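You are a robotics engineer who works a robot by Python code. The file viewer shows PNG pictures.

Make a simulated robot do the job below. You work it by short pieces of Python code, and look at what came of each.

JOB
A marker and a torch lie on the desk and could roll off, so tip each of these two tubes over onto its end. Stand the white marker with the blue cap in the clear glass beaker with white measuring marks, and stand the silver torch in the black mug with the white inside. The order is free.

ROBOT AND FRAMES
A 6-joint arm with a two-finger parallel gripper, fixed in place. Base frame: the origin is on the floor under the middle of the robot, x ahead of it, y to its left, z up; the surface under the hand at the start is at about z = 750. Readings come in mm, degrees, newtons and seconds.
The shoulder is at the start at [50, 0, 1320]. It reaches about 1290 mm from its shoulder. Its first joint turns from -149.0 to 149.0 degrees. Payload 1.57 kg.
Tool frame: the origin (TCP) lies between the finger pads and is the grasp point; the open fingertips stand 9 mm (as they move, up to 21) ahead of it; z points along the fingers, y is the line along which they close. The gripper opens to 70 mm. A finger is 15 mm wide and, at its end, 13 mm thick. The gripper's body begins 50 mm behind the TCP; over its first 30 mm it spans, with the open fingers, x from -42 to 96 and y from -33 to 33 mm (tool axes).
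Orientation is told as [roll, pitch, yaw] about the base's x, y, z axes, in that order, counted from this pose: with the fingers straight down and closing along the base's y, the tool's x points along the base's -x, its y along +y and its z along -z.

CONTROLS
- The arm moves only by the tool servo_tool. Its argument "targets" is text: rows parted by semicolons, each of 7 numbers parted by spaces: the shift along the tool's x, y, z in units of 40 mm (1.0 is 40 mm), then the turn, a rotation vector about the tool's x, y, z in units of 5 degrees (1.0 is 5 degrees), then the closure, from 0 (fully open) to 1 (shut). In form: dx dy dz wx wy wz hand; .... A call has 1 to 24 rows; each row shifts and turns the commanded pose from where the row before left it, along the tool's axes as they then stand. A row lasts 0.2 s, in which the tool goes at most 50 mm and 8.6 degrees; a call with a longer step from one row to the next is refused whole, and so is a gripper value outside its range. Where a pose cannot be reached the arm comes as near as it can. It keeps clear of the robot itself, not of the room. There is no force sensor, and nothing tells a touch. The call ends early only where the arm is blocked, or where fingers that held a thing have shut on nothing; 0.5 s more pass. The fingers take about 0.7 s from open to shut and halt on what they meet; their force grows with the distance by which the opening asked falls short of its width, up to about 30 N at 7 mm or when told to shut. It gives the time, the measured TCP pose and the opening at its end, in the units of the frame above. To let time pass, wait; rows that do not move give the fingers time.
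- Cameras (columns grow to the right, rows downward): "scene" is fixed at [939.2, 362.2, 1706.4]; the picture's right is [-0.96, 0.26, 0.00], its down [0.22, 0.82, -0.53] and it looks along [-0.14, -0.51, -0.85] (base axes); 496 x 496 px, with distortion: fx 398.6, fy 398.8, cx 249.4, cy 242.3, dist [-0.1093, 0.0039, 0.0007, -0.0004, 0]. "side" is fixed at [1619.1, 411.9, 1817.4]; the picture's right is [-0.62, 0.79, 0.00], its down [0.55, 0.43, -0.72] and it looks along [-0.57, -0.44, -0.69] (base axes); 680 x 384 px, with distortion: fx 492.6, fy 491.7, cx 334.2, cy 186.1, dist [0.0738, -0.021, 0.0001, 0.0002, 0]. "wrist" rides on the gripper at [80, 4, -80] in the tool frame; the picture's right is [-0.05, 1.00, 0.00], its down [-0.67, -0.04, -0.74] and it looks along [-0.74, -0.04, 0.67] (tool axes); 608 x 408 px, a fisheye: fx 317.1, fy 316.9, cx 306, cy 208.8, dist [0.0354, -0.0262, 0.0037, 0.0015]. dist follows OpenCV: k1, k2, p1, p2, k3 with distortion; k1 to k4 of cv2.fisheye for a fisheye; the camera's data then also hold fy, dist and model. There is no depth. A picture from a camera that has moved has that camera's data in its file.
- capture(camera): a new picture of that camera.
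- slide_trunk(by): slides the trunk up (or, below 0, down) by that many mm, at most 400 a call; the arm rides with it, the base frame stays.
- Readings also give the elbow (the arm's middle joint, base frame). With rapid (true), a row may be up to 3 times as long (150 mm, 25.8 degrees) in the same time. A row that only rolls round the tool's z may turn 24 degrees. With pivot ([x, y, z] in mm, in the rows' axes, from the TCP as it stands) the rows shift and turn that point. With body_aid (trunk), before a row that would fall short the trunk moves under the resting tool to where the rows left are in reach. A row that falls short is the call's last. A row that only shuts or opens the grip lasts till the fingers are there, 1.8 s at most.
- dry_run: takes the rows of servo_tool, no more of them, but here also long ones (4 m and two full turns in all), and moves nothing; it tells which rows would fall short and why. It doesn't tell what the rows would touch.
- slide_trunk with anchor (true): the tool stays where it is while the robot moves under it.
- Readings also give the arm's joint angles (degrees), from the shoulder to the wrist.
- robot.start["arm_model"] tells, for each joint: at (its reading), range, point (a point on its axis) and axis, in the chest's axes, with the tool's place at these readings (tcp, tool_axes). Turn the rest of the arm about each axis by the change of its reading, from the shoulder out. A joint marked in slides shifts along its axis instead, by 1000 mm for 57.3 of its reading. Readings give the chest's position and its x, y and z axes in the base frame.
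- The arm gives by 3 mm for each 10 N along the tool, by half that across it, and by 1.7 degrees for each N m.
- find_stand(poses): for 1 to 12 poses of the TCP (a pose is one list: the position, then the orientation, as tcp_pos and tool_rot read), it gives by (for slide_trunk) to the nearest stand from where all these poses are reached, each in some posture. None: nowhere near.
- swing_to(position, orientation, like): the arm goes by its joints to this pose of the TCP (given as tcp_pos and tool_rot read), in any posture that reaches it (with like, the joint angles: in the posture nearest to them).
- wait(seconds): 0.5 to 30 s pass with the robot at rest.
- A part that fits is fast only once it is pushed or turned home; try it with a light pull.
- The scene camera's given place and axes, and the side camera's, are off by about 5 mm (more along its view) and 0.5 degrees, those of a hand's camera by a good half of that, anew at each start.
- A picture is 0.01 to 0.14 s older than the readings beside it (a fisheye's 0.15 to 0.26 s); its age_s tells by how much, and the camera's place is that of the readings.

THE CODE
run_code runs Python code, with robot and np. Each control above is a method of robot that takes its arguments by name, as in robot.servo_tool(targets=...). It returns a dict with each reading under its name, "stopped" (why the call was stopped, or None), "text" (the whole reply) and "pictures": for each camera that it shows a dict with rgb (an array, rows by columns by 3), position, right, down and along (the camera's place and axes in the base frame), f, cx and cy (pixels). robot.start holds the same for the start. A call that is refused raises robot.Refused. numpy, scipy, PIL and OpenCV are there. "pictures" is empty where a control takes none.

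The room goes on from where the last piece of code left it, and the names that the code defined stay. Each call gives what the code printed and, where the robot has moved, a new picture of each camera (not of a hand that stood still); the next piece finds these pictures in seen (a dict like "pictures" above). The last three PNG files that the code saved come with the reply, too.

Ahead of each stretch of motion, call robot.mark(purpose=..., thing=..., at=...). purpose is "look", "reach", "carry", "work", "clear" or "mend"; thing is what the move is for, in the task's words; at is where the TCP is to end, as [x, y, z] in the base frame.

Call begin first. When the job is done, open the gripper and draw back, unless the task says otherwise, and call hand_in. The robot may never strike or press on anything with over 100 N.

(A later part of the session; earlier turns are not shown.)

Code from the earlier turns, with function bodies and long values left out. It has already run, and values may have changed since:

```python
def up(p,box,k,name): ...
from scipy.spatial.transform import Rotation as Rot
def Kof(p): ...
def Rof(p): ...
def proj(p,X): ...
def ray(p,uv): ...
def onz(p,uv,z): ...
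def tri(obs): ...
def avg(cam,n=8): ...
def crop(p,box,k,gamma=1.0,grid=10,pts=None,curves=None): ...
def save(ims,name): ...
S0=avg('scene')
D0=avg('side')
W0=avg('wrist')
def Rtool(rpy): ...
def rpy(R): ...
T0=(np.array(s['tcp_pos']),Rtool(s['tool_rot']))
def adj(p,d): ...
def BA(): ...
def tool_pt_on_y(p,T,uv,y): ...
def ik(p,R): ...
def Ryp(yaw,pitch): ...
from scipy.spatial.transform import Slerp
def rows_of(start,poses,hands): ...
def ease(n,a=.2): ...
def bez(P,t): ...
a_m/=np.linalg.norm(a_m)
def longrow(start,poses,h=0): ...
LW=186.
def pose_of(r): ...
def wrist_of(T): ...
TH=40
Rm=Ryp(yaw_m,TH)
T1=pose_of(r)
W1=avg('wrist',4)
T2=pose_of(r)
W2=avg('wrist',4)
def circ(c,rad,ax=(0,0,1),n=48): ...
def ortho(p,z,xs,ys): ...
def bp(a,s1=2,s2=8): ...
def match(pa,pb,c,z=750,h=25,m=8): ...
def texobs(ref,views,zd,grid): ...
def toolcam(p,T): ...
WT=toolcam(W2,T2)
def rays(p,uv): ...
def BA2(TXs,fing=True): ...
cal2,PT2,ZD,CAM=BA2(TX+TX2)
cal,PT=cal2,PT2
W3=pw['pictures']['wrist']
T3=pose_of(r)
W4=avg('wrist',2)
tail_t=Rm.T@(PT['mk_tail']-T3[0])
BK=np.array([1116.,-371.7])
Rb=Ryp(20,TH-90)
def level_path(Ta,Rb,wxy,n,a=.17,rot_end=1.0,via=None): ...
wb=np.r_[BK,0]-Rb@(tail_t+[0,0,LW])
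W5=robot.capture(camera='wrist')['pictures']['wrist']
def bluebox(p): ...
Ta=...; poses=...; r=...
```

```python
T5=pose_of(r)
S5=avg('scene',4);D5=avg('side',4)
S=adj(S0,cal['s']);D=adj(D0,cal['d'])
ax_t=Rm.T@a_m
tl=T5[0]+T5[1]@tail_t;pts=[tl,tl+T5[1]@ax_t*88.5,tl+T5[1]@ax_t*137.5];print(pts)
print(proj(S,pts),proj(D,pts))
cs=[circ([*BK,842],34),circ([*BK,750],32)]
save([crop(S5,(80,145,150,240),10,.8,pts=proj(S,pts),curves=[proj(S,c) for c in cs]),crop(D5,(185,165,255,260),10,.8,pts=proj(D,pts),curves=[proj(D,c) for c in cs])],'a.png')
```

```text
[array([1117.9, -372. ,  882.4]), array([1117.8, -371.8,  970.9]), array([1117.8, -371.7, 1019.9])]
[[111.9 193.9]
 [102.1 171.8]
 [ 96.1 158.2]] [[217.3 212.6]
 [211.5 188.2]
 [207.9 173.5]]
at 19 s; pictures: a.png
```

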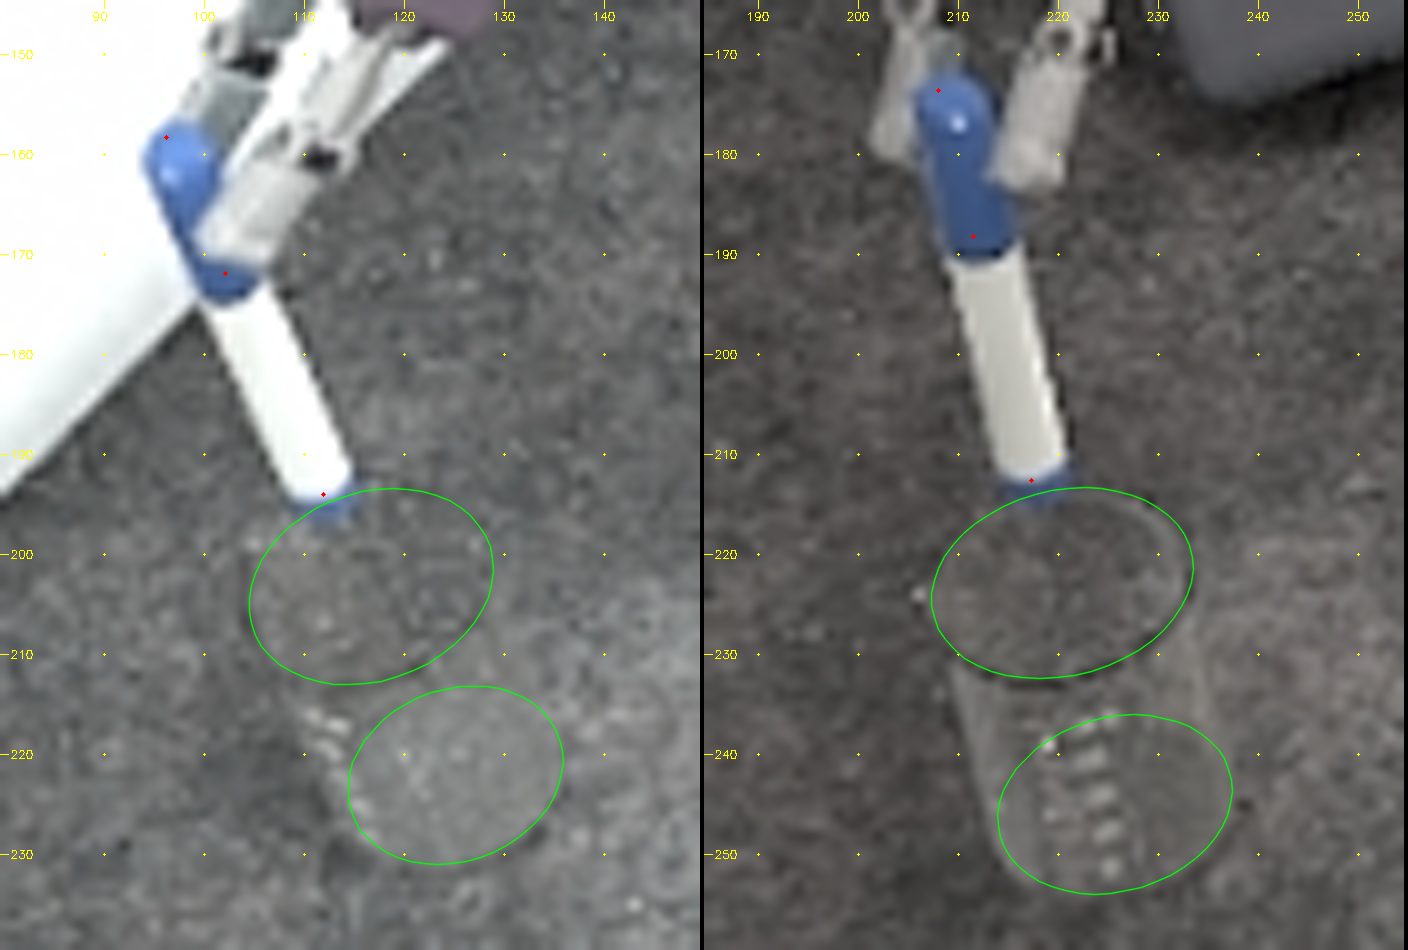

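```python
print(tri([(S,(97.2,159.4)),(D,(209.2,174.7))]),tri([(S,(112.1,194)),(D,(217.7,212.7))]))
r=robot.slide_trunk(by=-129);print(r['text'],r['stopped'])
T6=pose_of(r)
S6=avg('scene',3);D6=avg('side',3);W6=avg('wrist',2);print(bluebox(W6))
tl=T6[0]+T6[1]@tail_t;pts=[tl,tl+T6[1]@ax_t*88.5,tl+T6[1]@ax_t*137.5];print(pts)
save([crop(S6,(85,165,155,240),10,.8,pts=proj(S,pts),curves=[proj(S,c) for c in cs]),crop(D6,(185,185,255,260),10,.8,pts=proj(D,pts),curves=[proj(D,c) for c in cs])],'a.png')
```

```text
(array([1116.3, -370.2, 1016.3]), [array([0. , 0.2]), array([-0.1, -0.1])]) (array([1117.3, -371.3,  882.3]), [array([0. , 0.1]), array([-0.1, -0.1])])
time: 21.4
tcp_pos: [1104.2, -376.1, 877.2]
tool_rot: [-0.3, -50.1, 20.5]
grip_width: 20.0
joint angles: [24.8, 0.0, 14.8, 15.8, 40.2, -57.1, -57.5]
elbow: [880.1, -384.4, 997.7]
trunk travel left (down, up): [-492.0, 478.0]
chest position: [-0.6, 1.1, 997.9]
chest axes: [[1.0, 0.0, 0.0], [0.0, 1.0, 0.0], [0.0, 0.0, 1.0]] None
[305.  98. 217.]
[array([1117.6, -370.8,  753.5]), array([1117.4, -370.6,  842. ]), array([1117.2, -370.5,  891. ])]
at 21 s; pictures: scene, wrist, side, a.png
```

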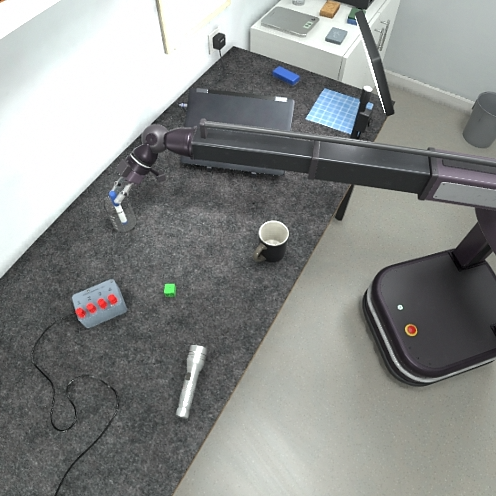

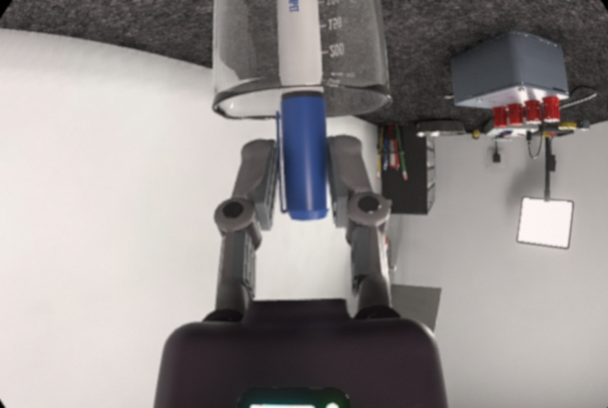

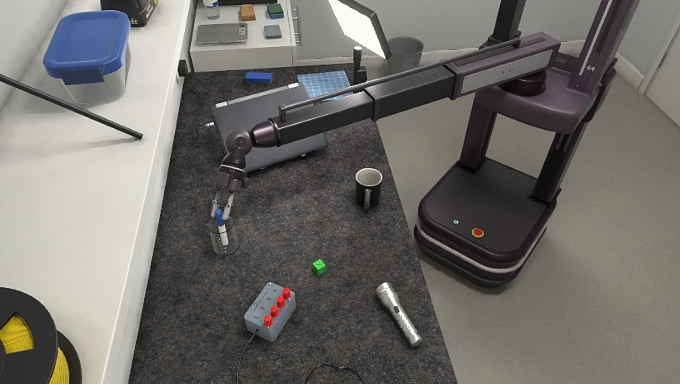

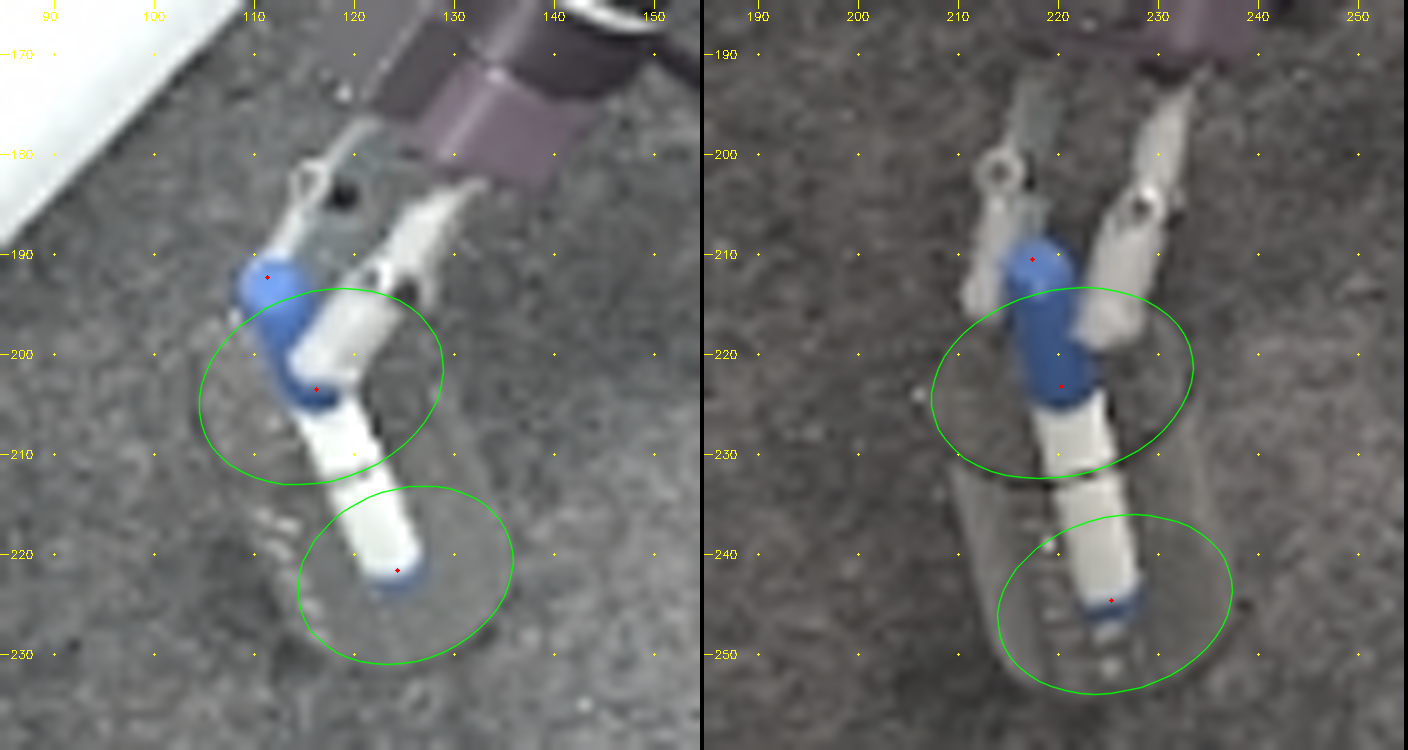

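```python
h_b=np.array([np.cos(np.radians(20)),np.sin(np.radians(20)),0])
Rz=lambda d:Rot.from_rotvec([0,0,np.radians(d)]).as_matrix()
Ta=(T6[0],Rb)
back=[0,0,0,0,0,0,6,20,40,60,74,80];tw=[0,0,0,0,0,0,0,1,6,14,22,27]
hands=[.72,.66,.6,.45,.25,.05,0,0,0,0,0,0]
poses=[(Ta[0]-h_b*b,Rb@Rz(t)) for b,t in zip(back,tw)]
rows=rows_of(Ta,poses,hands)
dr=robot.dry_run(targets=rows)['text'];print(dr)
if dr.startswith('every row'):
    robot.mark(purpose='clear',thing='white marker with the blue cap',at=[float(v) for v in poses[-1][0]])
    r=robot.servo_tool(targets=rows);print(r['text'],r['stopped'],poses[-1][0],rpy(poses[-1][1]))
    cmd=poses[-1]
    S7=avg('scene',3);D7=avg('side',3)
    save([crop(S7,(85,165,155,240),10,.8,curves=[proj(S,c) for c in cs]),crop(D7,(185,185,255,260),10,.8,curves=[proj(D,c) for c in cs])],'a.png')
```

```text
every row is in reach
time: 25.3
tcp_pos: [1029.1, -404.2, 878.7]
tool_rot: [28.5, -43.3, -18.2]
grip_width: 69.8
joint angles: [28.3, 0.0, 13.2, 14.2, 41.9, -59.4, -33.5]
elbow: [807.9, -407.1, 998.1]
joints allow a turn about the tool's z of: [200.0, -140.0]
trunk travel left (down, up): [-492.0, 478.0]
chest position: [-0.5, 1.1, 997.8]
chest axes: [[1.0, 0.0, -0.0001], [0.0, 1.0, 0.0001], [0.0001, -0.0001, 1.0]] None [1029.  -403.5  877.2] [ 28.4 -43.  -18.4]
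at 25 s; pictures: scene, wrist, side, a.png
```

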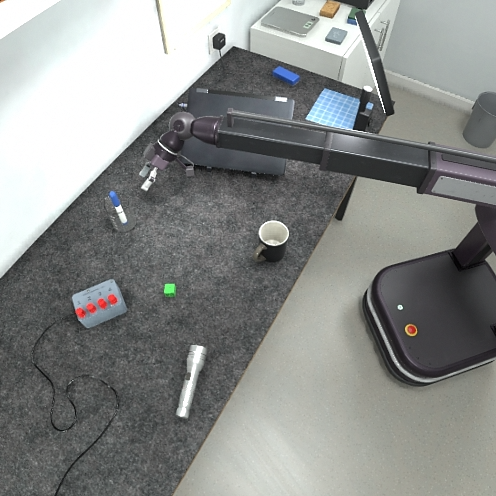

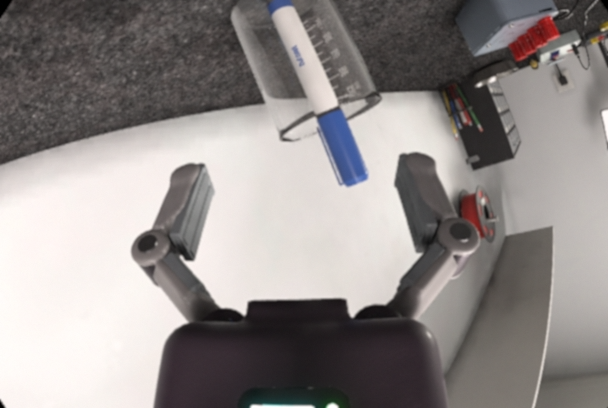

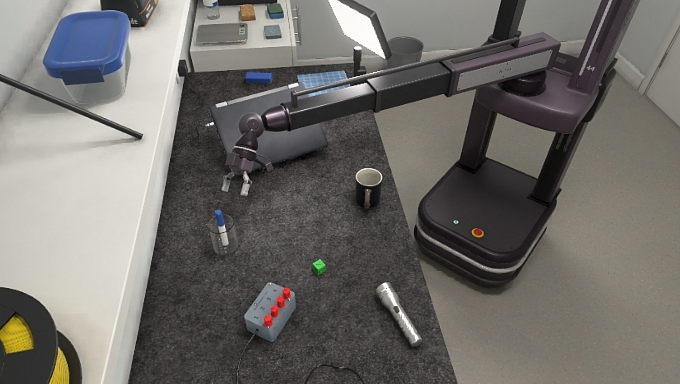

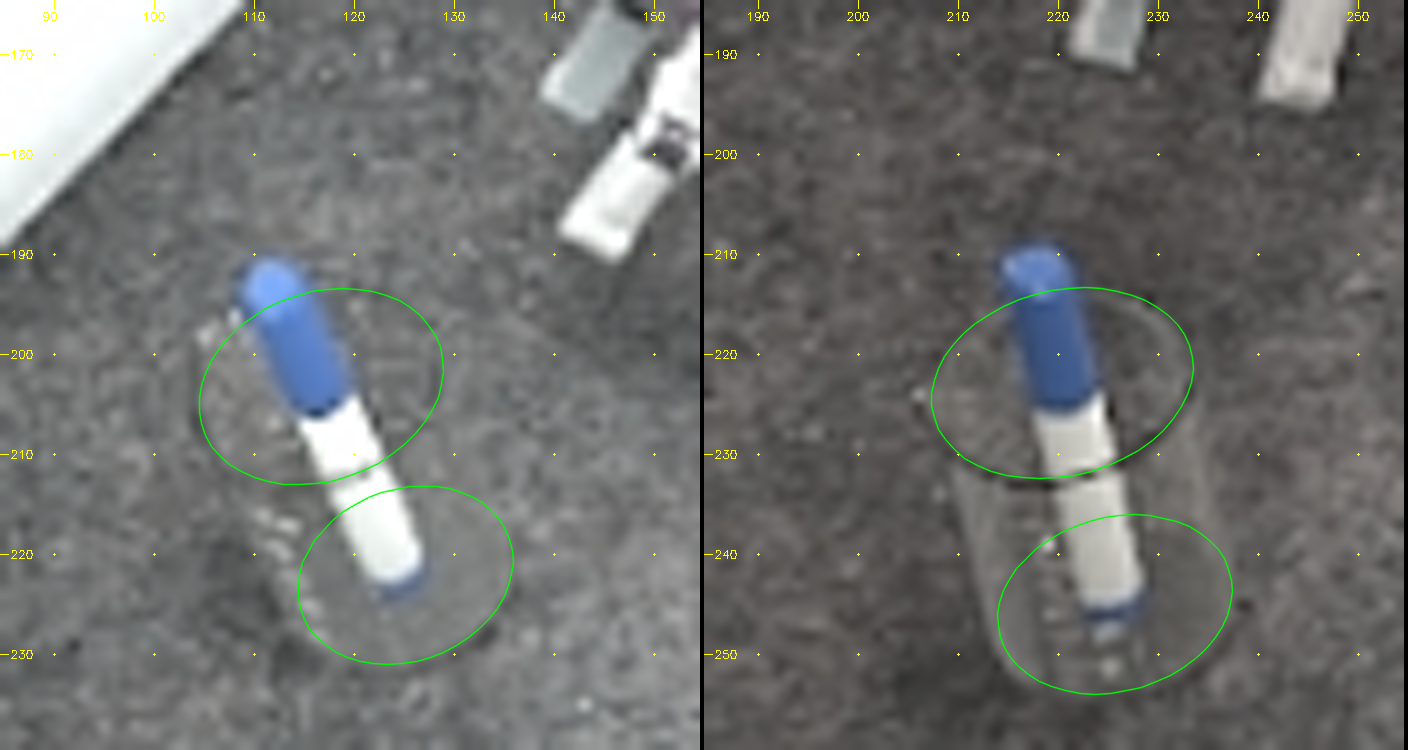

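```python
T7=pose_of(r)
th_,tt_=PT['t_head'].copy(),PT['t_tail'].copy()
th_[2]=771.5;tt_=np.array([1049.,202.5,765.3])
Lt=np.linalg.norm(tt_-th_);dt=(tt_-th_)/Lt;print(Lt,dt.round(3).tolist())
def torch_curves(h,d,L=Lt): return [circ(h+d*s_,r_,d) for s_,r_ in [(0,20.5),(35,20.5),(58,14.3),(L-20,15),(L,15)]]
tc=torch_curves(th_,dt)
save([crop(S0,(165,335,215,425),8,curves=[proj(S,c) for c in tc]),crop(D0,(365,270,430,360),8,curves=[proj(D,c) for c in tc]),crop(W1,(105,145,210,225),8,curves=[proj(CAM[id(W1)],c) for c in tc])],'a.png')
a_t=-dt.copy();a_t[2]=0;a_t/=np.linalg.norm(a_t)
yaw_t=np.degrees(np.arctan2(a_t[1],a_t[0]));print(yaw_t)
THT=38
Rt=Ryp(yaw_t,THT)
gt=th_-a_t*15
print(ik(*cmd),ik(gt,Rt))
def fkR(q1,q5,q6,q7):
    e=np.array([np.cos(np.radians(q1)),-np.sin(np.radians(q1)),0]);l=np.array([-e[1],e[0],0]);Z=np.array([0,0,1.])
    a5,a6=np.radians(q5),np.radians(-q6)
    z=np.cos(a6)*e+np.sin(a6)*(np.sin(a5)*l-np.cos(a5)*Z)
    x0=-(e-(e@z)*z);x0/=np.linalg.norm(x0)
    return np.c_[x0,np.cross(z,x0),z]@Rz(q7)
def joint_path(Ta,Tb,n,a=.15):
    qa,qb=ik(*Ta),ik(*Tb);w0=wrist_of(Ta);w1=wrist_of(Tb);w1[2]=w0[2];out=[]
    for t in ease(n,a):
        w=w0+(w1-w0)*t;q=qa+(qb-qa)*t
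        Q=fkR(-np.degrees(np.arctan2(w[1]+.3,w[0]-50.8)),*q[3:]);out.append((w+LW*Q[:,2],Q))
    return out
Ta=((cmd[0]+T7[0])/2,cmd[1])
poses=joint_path(Ta,(gt,Rt),24,.14)
pv=Ta
for q,Q in poses:
    low=min((q+Q@[x,y,z])[2] for x,y,z in [(8,48,9),(8,-48,9),(-8,48,9),(-8,-48,9),(96,0,-70)])
    print(q,ik(q,Q),round(np.degrees(Rot.from_matrix(pv[1].T@Q).magnitude()),1),'low',round(low),'bk',round(np.linalg.norm(q[:2]-BK)),'cam',q+Q@[96,0,-80]);pv=(q,Q)
```

```text
161.0122637358868 [0.438, 0.898, -0.039]
-115.98048096223319
[ 28.2 957.7 996.8  41.6 -59.3 -33.1] [  2.  884.7 918.1  35.5 -75.5 109.3]
[1028.9 -400.2  877.7] [ 28.  956.7 997.5  41.6 -59.4 -32.1] 0.9 low 849 bk 92 cam [ 904.7 -398.   864.4]
[1028.5 -389.4  877. ] [ 27.5 953.2 997.5  41.4 -59.7 -29. ] 2.8 low 847 bk 89 cam [ 904.1 -384.   866.4]
[1027.8 -371.4  875.9] [ 26.6 947.6 997.5  41.2 -60.3 -23.9] 4.6 low 844 bk 88 cam [ 903.4 -360.9  869.9]
[1026.7 -347.3  874.4] [ 25.5 940.4 997.5  40.9 -61.1 -17. ] 6.2 low 839 bk 93 cam [ 902.9 -330.4  875.5]
[1025.4 -323.3  873. ] [ 24.3 933.6 997.5  40.6 -61.9 -10.1] 6.2 low 835 bk 103 cam [ 902.8 -300.6  881.8]
[1024.  -299.3  871.5] [ 23.1 927.1 997.5  40.3 -62.7  -3.2] 6.1 low 832 bk 117 cam [ 903.4 -271.4  888.7]
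[1022.4 -275.5  870.1] [ 21.9 921.1 997.5  40.  -63.5   3.7] 6.1 low 830 bk 134 cam [ 904.6 -243.   896.1]
[1020.8 -251.8  868.7] [ 20.7 915.5 997.5  39.7 -64.3  10.6] 6.1 low 828 bk 153 cam [ 906.5 -215.5  903.8]
[1018.9 -228.2  867.3] [ 19.4 910.3 997.5  39.4 -65.   17.4] 6.1 low 826 bk 173 cam [ 909.  -188.7  911.7]
[1017.  -204.7  865.9] [ 18.2 905.6 997.5  39.2 -65.8  24.3] 6.1 low 825 bk 194 cam [ 912.3 -162.8  919.7]
[1014.9 -181.4  864.6] [ 16.9 901.3 997.5  38.9 -66.6  31.2] 6.1 low 824 bk 215 cam [ 916.2 -137.7  927.6]
[1012.7 -158.2  863.2] [ 15.6 897.4 997.5  38.6 -67.4  38.1] 6.1 low 823 bk 237 cam [ 920.9 -113.5  935.2]
[1010.4 -135.2  861.9] [ 14.3 894.  997.5  38.3 -68.2  45. ] 6.1 low 823 bk 259 cam [926.2 -90.  942.5]
[1008.  -112.3  860.7] [ 13.  891.1 997.5  38.  -69.   51.9] 6.0 low 823 bk 281 cam [932.2 -67.4 949.2]
[1005.5  -89.6  859.4] [ 11.7 888.6 997.5  37.7 -69.8  58.8] 6.0 low 823 bk 303 cam [938.7 -45.5 955.3]
[1002.9  -67.1  858.2] [ 10.4 886.6 997.5  37.4 -70.5  65.6] 6.0 low 824 bk 325 cam [945.7 -24.4 960.7]
[1000.3  -44.8  857. ] [  9.1 885.  997.5  37.1 -71.3  72.5] 6.0 low 826 bk 347 cam [953.2  -3.9 965.3]
[997.5 -22.6 855.8] [  7.8 883.9 997.5  36.8 -72.1  79.4] 6.0 low 828 bk 369 cam [961.1  15.9 968.9]
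[994.7  -0.6 854.6] [  6.5 883.3 997.5  36.5 -72.9  86.3] 6.0 low 830 bk 390 cam [969.1  35.1 971.6]
[991.9  21.2 853.5] [  5.1 883.2 997.5  36.2 -73.7  93.2] 6.0 low 832 bk 412 cam [977.4  53.7 973.3]
[989.   42.8 852.4] [  3.8 883.5 997.5  35.9 -74.5 100.1] 6.0 low 835 bk 433 cam [985.7  71.7 973.9]
[986.8  58.7 851.6] [  2.8 884.  997.5  35.7 -75.1 105.2] 4.4 low 837 bk 449 cam [991.8  84.8 973.7]
[985.5  68.2 851.1] [  2.2 884.5 997.5  35.6 -75.4 108.3] 2.7 low 838 bk 459 cam [995.4  92.5 973.3]
[985.1  71.4 850.9] [  2.  884.7 997.5  35.5 -75.5 109.3] 0.9 low 839 bk 462 cam [996.7  95.1 973.1]
at 25 s; pictures: a.png
```

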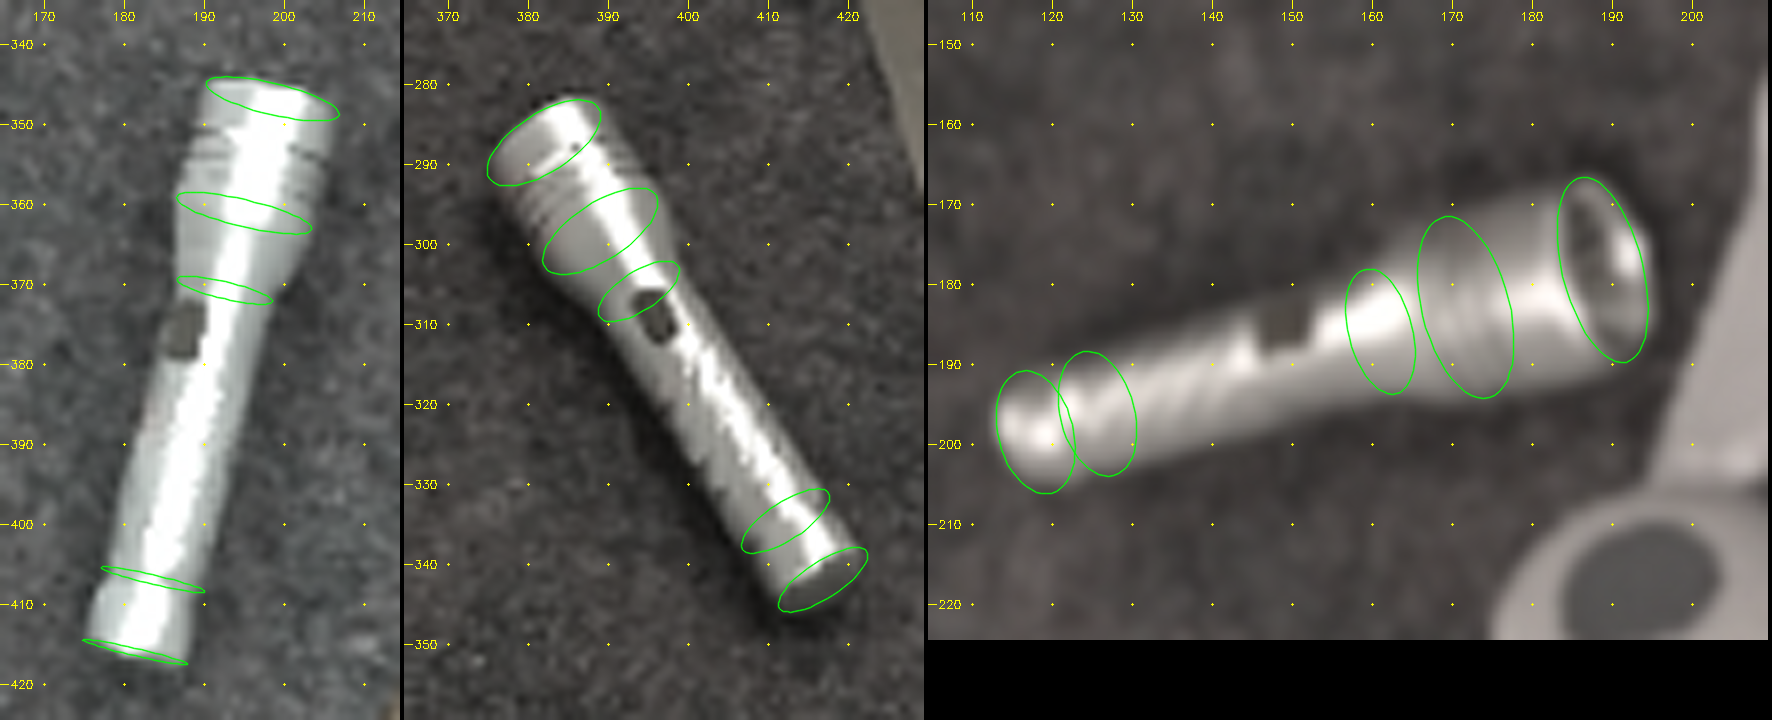

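```python
gt=th_-a_t*20
poses=joint_path(Ta,(gt,Rt),21,.17)
rows=rows_of(Ta,poses,[0]*21)
dr=robot.dry_run(targets=rows)['text'];print(dr)
if dr.startswith('every row'):
    robot.mark(purpose='reach',thing='silver torch',at=[float(gt[0]),float(gt[1]),774.])
    r=robot.servo_tool(targets=rows);print(r['text'],r['stopped'],poses[-1][0],rpy(poses[-1][1]))
    cmd=poses[-1];T8=pose_of(r)
    W8=avg('wrist',3);Wc=adj(W8,cal['w'])
    print('lateral',(th_-T8[0])@T8[1][:,1],(tt_-T8[0])@T8[1][:,1],'along',(th_-T8[0])@a_t)
    save(crop(W8,(130,0,480,260),4,grid=20,curves=[proj(Wc,c) for c in tc]),'a.png')
```

```text
every row is in reach
time: 29.9
tcp_pos: [985.7, 73.6, 850.8]
tool_rot: [-0.2, 38.1, -116.1]
grip_width: 69.8
joint angles: [1.8, 0.0, 11.2, 12.1, 35.5, -75.5, 109.6]
elbow: [836.6, -26.1, 994.0]
joints allow a turn about the tool's z of: [60.0, -280.0]
trunk travel left (down, up): [-492.0, 478.0]
chest position: [-0.6, 1.1, 998.3]
chest axes: [[1.0, 0.0, 0.0], [0.0, 1.0, 0.0], [0.0, 0.0, 1.0]] None [987.3  75.8 850.9] [   0.   38. -116.]
lateral 0.6531992914268615 0.6811493171065068 along 17.28954389034163
at 30 s; pictures: scene, wrist, side, a.png
```

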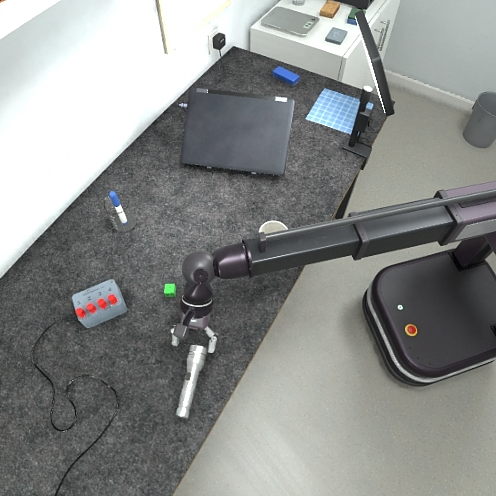

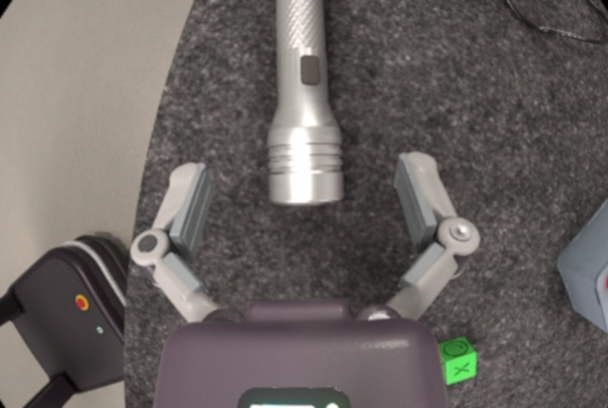

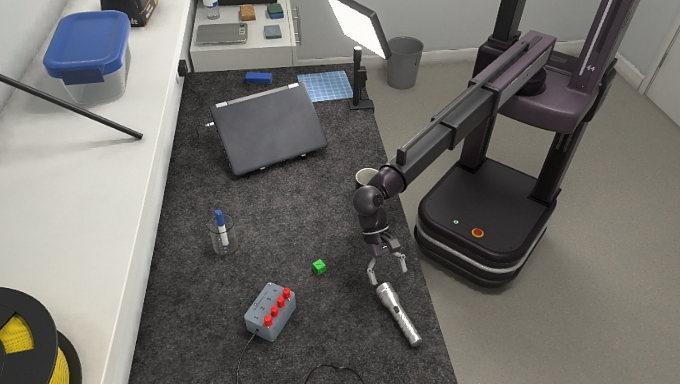

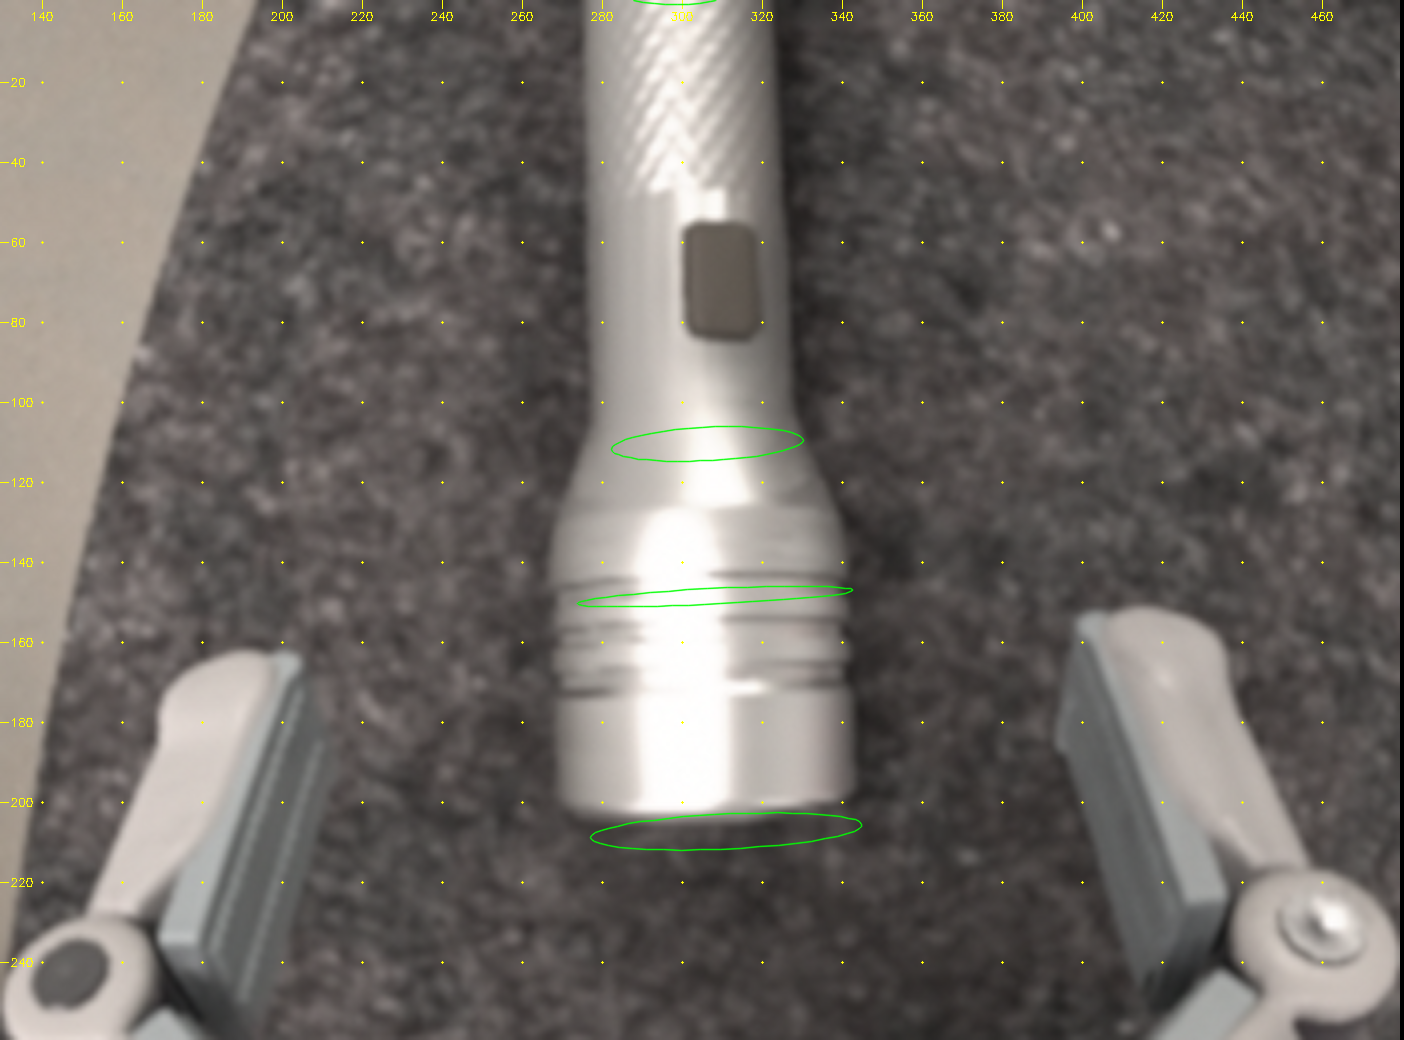

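```python
WTm=dict(WT);WTm['position']=np.mean([toolcam(p,T)['position'] for p,T in [(W0,T0),(W1,T1),(W2,T2),(W3,T3),(W8,T8)]],0);print(WTm['position'],toolcam(W8,T8)['position'])
WTc=adj(WT,cal['w'])
def wcam(T):
    q=dict(WTc);q['position']=T[0]+T[1]@WTc['position'];q['right'],q['down'],q['along']=Rof(WTc)@T[1].T;return q
Wc=wcam(T8)
for uv,z in [((306.2,200.5),772.5),((303,100),769.5),((299.5,5),767)]:
    X=onz(Wc,uv,z);print(X,(X-T8[0])@T8[1][:,1],(X-T8[0])@a_t)
r=robot.slide_trunk(by=-76);print(r['text'],r['stopped'])
T9=pose_of(r);W9=avg('wrist',2)
save(crop(W9,(130,0,480,300),4,grid=20,pts=proj(WTc,[[0,0,0],[0,22,0],[0,-22,0]])),'a.png')
```

```text
[ 79.8   4.4 -79. ] [ 81.    4.3 -77.9]
[977.   60.  772.5] -1.68436443619217 16.004848405100553
[1004.3  114.3  769.5] -0.8341165091056567 -44.736515961982604
[1033.2  172.   767. ] -0.1894200604437138 -109.27429015331731
time: 31.3
tcp_pos: [986.2, 74.1, 775.4]
tool_rot: [-0.1, 38.1, -116.0]
grip_width: 69.8
joint angles: [1.8, 0.0, 11.2, 12.1, 35.5, -75.4, 109.4]
elbow: [834.6, -24.8, 921.3]
trunk travel left (down, up): [-416.0, 554.0]
chest position: [-0.0, 0.2, 921.9]
chest axes: [[1.0, 0.0, 0.0001], [0.0, 1.0, 0.0], [-0.0001, 0.0, 1.0]] None
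at 31 s; pictures: scene, wrist, side, a.png
```

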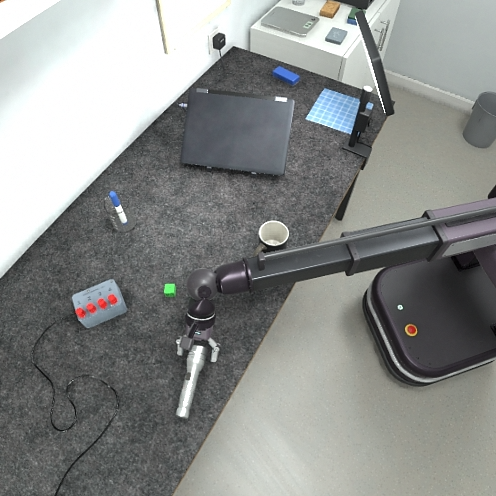

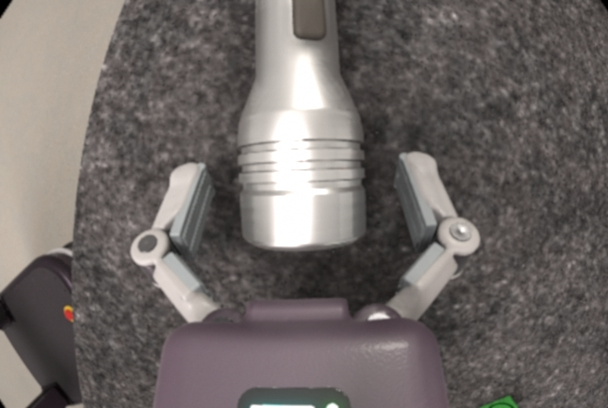

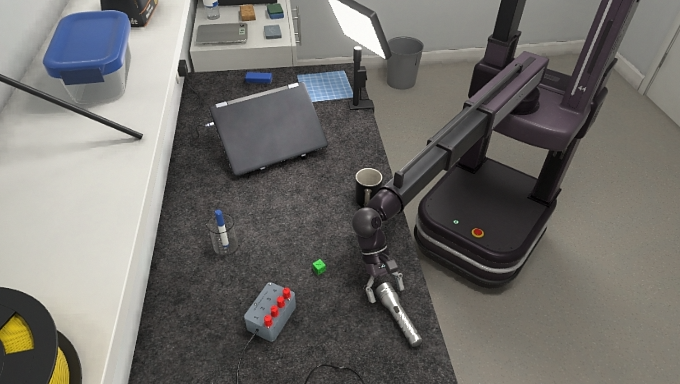

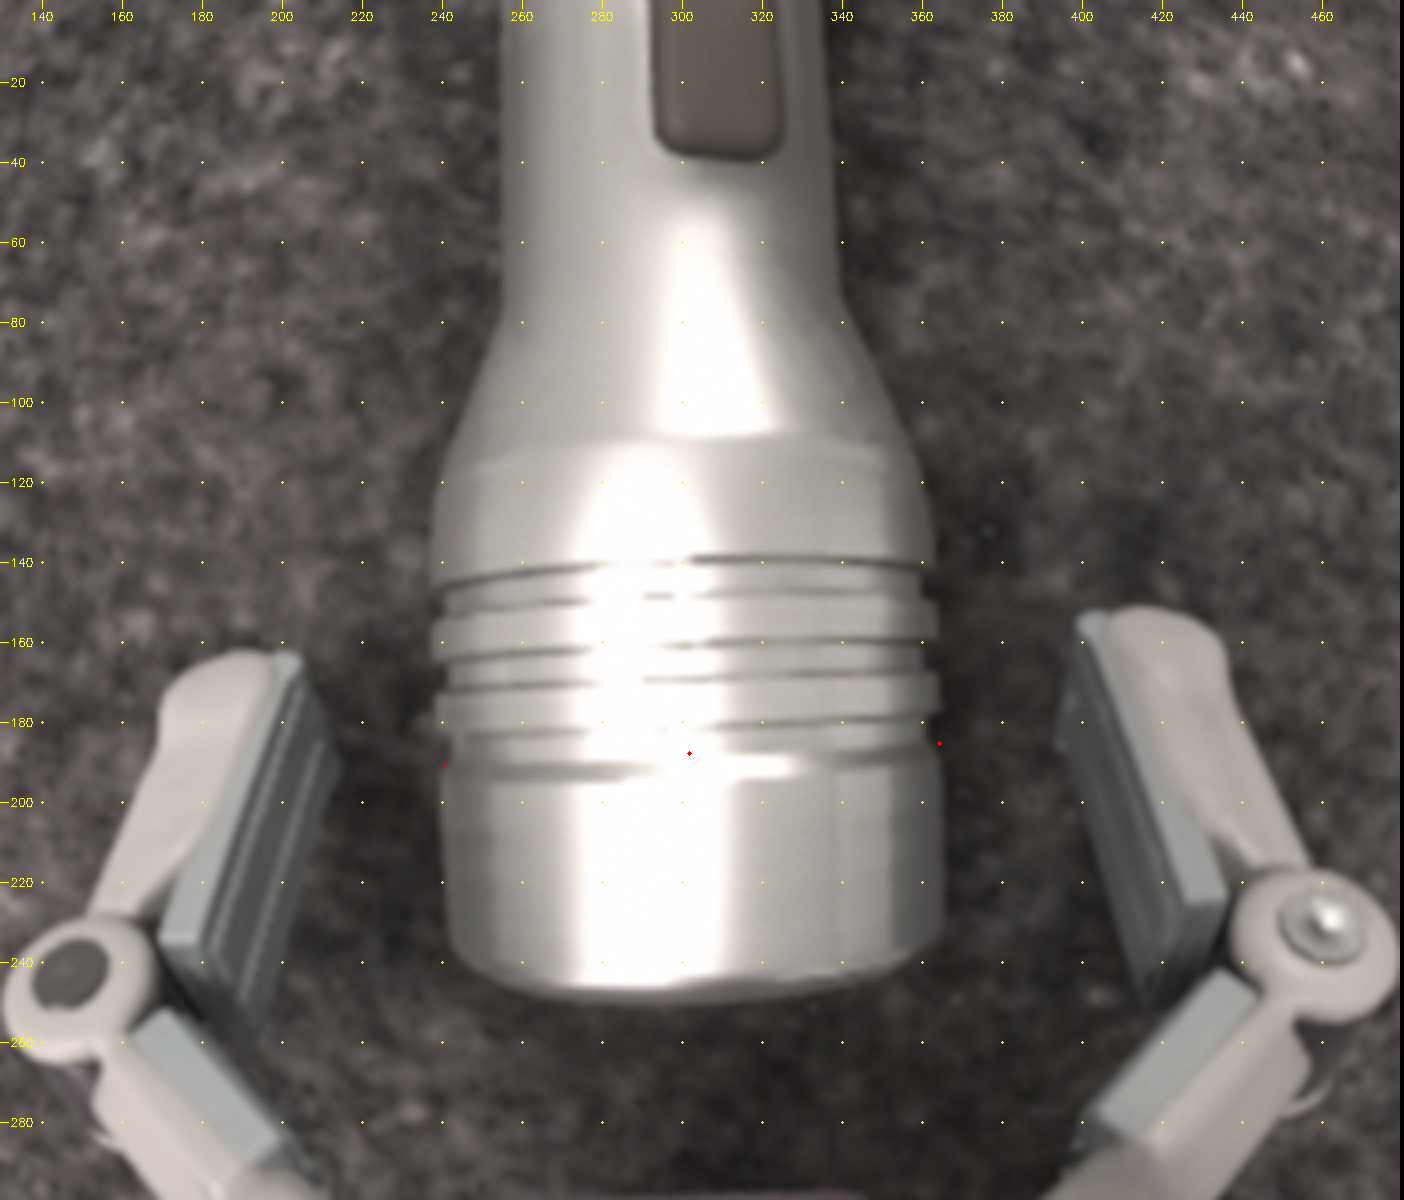

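```python
Ta=(T9[0],Rt);q=T9[0]-4*a_t
r=robot.servo_tool(targets=rows_of(Ta,[(q,Rt),(q,Rt)],[.15,1]));print(r['text'],r['stopped'])
T10=pose_of(r);W10=avg('wrist',2);S10=avg('scene',3);D10=avg('side',3)
save([crop(S10,(165,335,225,425),8,curves=[proj(S,c) for c in tc]),crop(D10,(360,270,430,360),8,curves=[proj(D,c) for c in tc])],'a.png')
# carry plan
MG=PT['mug'][:2]
ttail_t=Rt.T@(tt_-T10[0]);ttail_t[1]=0;tax_t=Rt.T@(-dt);print(ttail_t,tax_t.round(3).tolist())
tilt=np.degrees(np.arcsin(-dt[2]));print(tilt)
for yf in (-116,-100,-90,-75,-60):
    Rf=Ryp(yf,THT+2.7-90);wf=np.r_[MG,0]-Rf@(ttail_t+[0,0,LW])
    ps=level_path((T10[0]+[0,0,210],Rt),Rf,wf[:2],20)
    print(yf,round(np.degrees(Rot.from_matrix(Rt.T@Rf).magnitude())),wf,ik(*ps[-1]),(Rf@tax_t).round(3).tolist())
    if yf==-90:
        for q,Q in ps:
            t=q+Q@ttail_t;print('  ',q,ik(q,Q),'tail',t,round(np.linalg.norm(t[:2]-MG)),'cam',q+Q@[96,0,-80])
```

```text
time: 32.6
tcp_pos: [987.1, 79.9, 774.6]
tool_rot: [-0.2, 38.1, -116.1]
grip_width: 43.6
joint angles: [1.6, 0.0, 11.3, 12.1, 35.5, -75.3, 109.7]
elbow: [839.0, -21.0, 921.5]
joints allow a turn about the tool's z of: [60.0, -280.0]
trunk travel left (down, up): [-416.0, 554.0]
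chest position: [-0.1, 0.2, 921.9]
chest axes: [[1.0, 0.0, 0.0001], [0.0, 1.0, 0.0], [-0.0001, 0.0, 1.0]] None
[102.5   0.   91.9] [-0.764, -0.0, -0.646]
2.2067988488908177
-116 87 [789.2 -36.  258.9] [   2.8  739.3 1131.2  -46.9 -107.4  105.6] [-0.004, -0.008, 1.0]
-100 88 [751.1 -23.6 258.9] [   1.9  700.7 1131.2  -49.   -96.1   95.3] [-0.001, -0.008, 1.0]
-90 90 [726.1 -21.4 258.9] [   1.8  675.7 1131.2  -49.3  -88.6   88.8] [-0.0, -0.009, 1.0]
   [984.5  78.1 983.1] [   1.5  884.6 1131.2   34.7  -75.4  109.7] tail [1044.2  201.6  972. ] 486 cam [ 996.3  103.5 1104.9]
   [976.6  72.7 978.8] [   1.5  879.  1131.2   32.4  -76.1  109.5] tail [1035.   196.2  962.2] 475 cam [ 989.3  103.  1099.3]
   [963.4  63.2 972.1] [   1.5  869.7 1131.2   28.7  -77.3  109.1] tail [1019.6  186.2  946.5] 458 cam [ 977.4  101.6 1090.2]
   [945.7  49.5 964.1] [   1.5  857.  1131.2   23.7  -78.8  108.4] tail [998.5 170.9 926.4] 433 cam [ 961.1   98.6 1078. ]
   [928.   35.1 957.5] [   1.5  844.4 1131.2   18.7  -80.2  107.6] tail [977.4 153.6 908. ] 406 cam [ 944.6   94.6 1066.2]
   [910.6  20.  952.4] [   1.5  831.7 1131.2   13.6  -81.6  106.7] tail [956.3 134.6 891.4] 378 cam [ 928.    89.3 1054.9]
   [893.5   4.4 948.7] [   1.6  819.  1131.2    8.6  -82.8  105.6] tail [935.3 114.  876.7] 349 cam [ 911.3   83.  1044.2]
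   [876.6 -11.5 946.5] [   1.6  806.4 1131.2    3.5  -84.   104.5] tail [914.5  92.  864.2] 319 cam [ 894.5   75.7 1034.2]
   [860.  -27.6 945.9] [   1.6  793.7 1131.2   -1.5  -85.1  103.2] tail [893.9  68.8 853.8] 288 cam [ 877.7   67.5 1025. ]
   [843.8 -43.9 946.8] [   1.6  781.  1131.2   -6.6  -86.   101.9] tail [873.7  44.6 845.7] 257 cam [ 860.9   58.3 1016.7]
   [828.  -60.  949.3] [   1.6  768.4 1131.2  -11.7  -86.9  100.5] tail [853.9  19.7 840.1] 225 cam [ 844.1   48.4 1009.4]
   [812.6 -75.9 953.3] [   1.6  755.7 1131.2  -16.8  -87.5   99. ] tail [834.5  -5.9 836.8] 193 cam [ 827.4   37.8 1003. ]
   [797.7 -91.4 958.7] [   1.7  743.1 1131.2  -21.9  -88.1   97.4] tail [815.7 -31.7 836. ] 161 cam [810.9  26.5 997.7]
   [ 783.2 -106.4  965.5] [   1.7  730.4 1131.2  -27.   -88.5   95.9] tail [797.4 -57.7 837.6] 129 cam [794.5  14.8 993.6]
   [ 769.2 -120.8  973.8] [   1.7  717.8 1131.2  -32.2  -88.8   94.2] tail [779.8 -83.5 841.7] 98 cam [778.3   2.7 990.6]
   [ 755.6 -134.4  983.3] [   1.7  705.1 1131.2  -37.3  -88.9   92.6] tail [ 762.8 -108.9  848.2] 67 cam [762.3  -9.8 988.8]
   [ 742.6 -147.2  994. ] [   1.8  692.4 1131.2  -42.5  -88.9   91. ] tail [ 746.5 -133.7  857.1] 38 cam [746.6 -22.4 988.2]
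   [ 733.4 -155.9 1002.6] [   1.8  683.1 1131.2  -46.3  -88.8   89.8] tail [ 735.  -151.4  865. ] 16 cam [735.2 -31.7 988.5]
   [ 727.9 -160.8 1008. ] [   1.8  677.5 1131.2  -48.5  -88.7   89.1] tail [ 728.3 -161.8  870.4] 4 cam [728.4 -37.3 989. ]
   [ 726.1 -162.4 1009.9] [   1.8  675.7 1131.2  -49.3  -88.6   88.8] tail [ 726.1 -165.2  872.3] 0 cam [726.1 -39.2 989.3]
-75 95 [688.9 -26.3 258.9] [   2.3  638.7 1131.2  -48.   -76.9   78.5] [0.002, -0.008, 1.0]
-60 101 [654.2 -40.7 258.9] [   3.8  604.8 1131.2  -44.   -65.    66.4] [0.004, -0.007, 1.0]
at 33 s; pictures: scene, wrist, side, a.png
```

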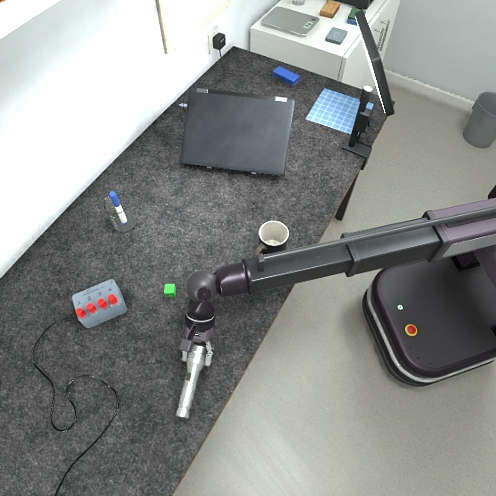

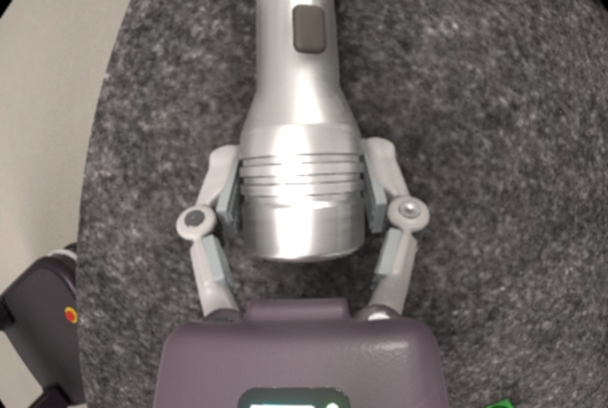

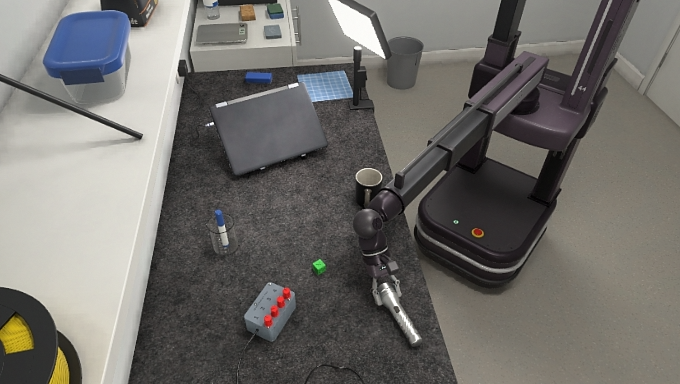

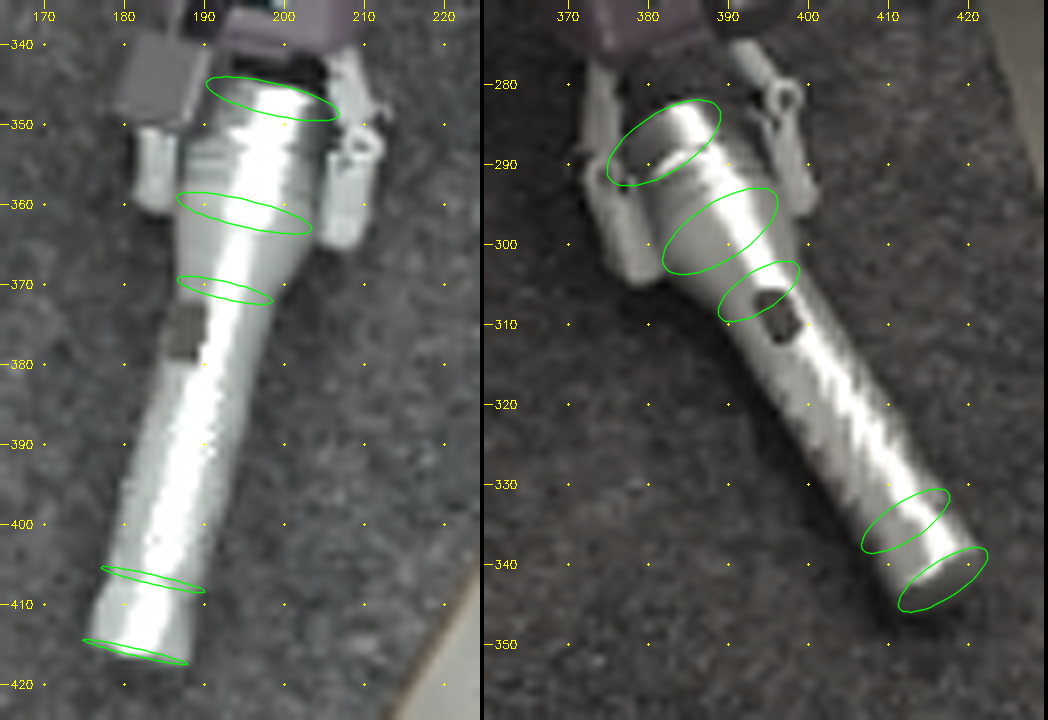

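```python
robot.mark(purpose='carry',thing='silver torch',at=[726.,-162.,895.])
r=robot.slide_trunk(by=220);print(r['text'],r['stopped'])
T11=pose_of(r);W11=avg('wrist',2);S11=avg('scene',3);D11=avg('side',3)
def moved(c,Ta,Tb): return (np.array(c)-Ta[0])@Ta[1]@Tb[1].T+Tb[0]
tc2=[moved(c,T10,T11) for c in tc]
def around(p,cam,cs,k=8,m=18,g=1.):
    uv=np.vstack([proj(cam,c) for c in cs]);a=(uv.min(0)-m).astype(int).clip(0);b=(uv.max(0)+m).astype(int)
    return crop(p,(a[0],a[1],min(b[0],p['rgb'].shape[1]),min(b[1],p['rgb'].shape[0])),k,g,curves=[proj(cam,c) for c in cs])
save([around(S11,S,tc2),around(D11,D,tc2)],'a.png')
save([crop(W10,(200,0,420,300),3,grid=20),crop(W11,(200,0,420,300),3,grid=20)],'b.png')
```

```text
time: 35.4
tcp_pos: [987.9, 78.5, 994.0]
tool_rot: [-0.1, 38.1, -115.8]
grip_width: 43.6
joint angles: [1.6, 0.0, 11.3, 12.1, 35.5, -75.2, 109.6]
elbow: [838.6, -21.1, 1138.8]
trunk travel left (down, up): [-636.0, 334.0]
chest position: [0.2, 0.2, 1141.2]
chest axes: [[1.0, 0.0, 0.0], [0.0, 1.0, 0.0], [0.0, 0.0, 1.0]] None
at 35 s; pictures: scene, wrist, side, a.png, b.png
```

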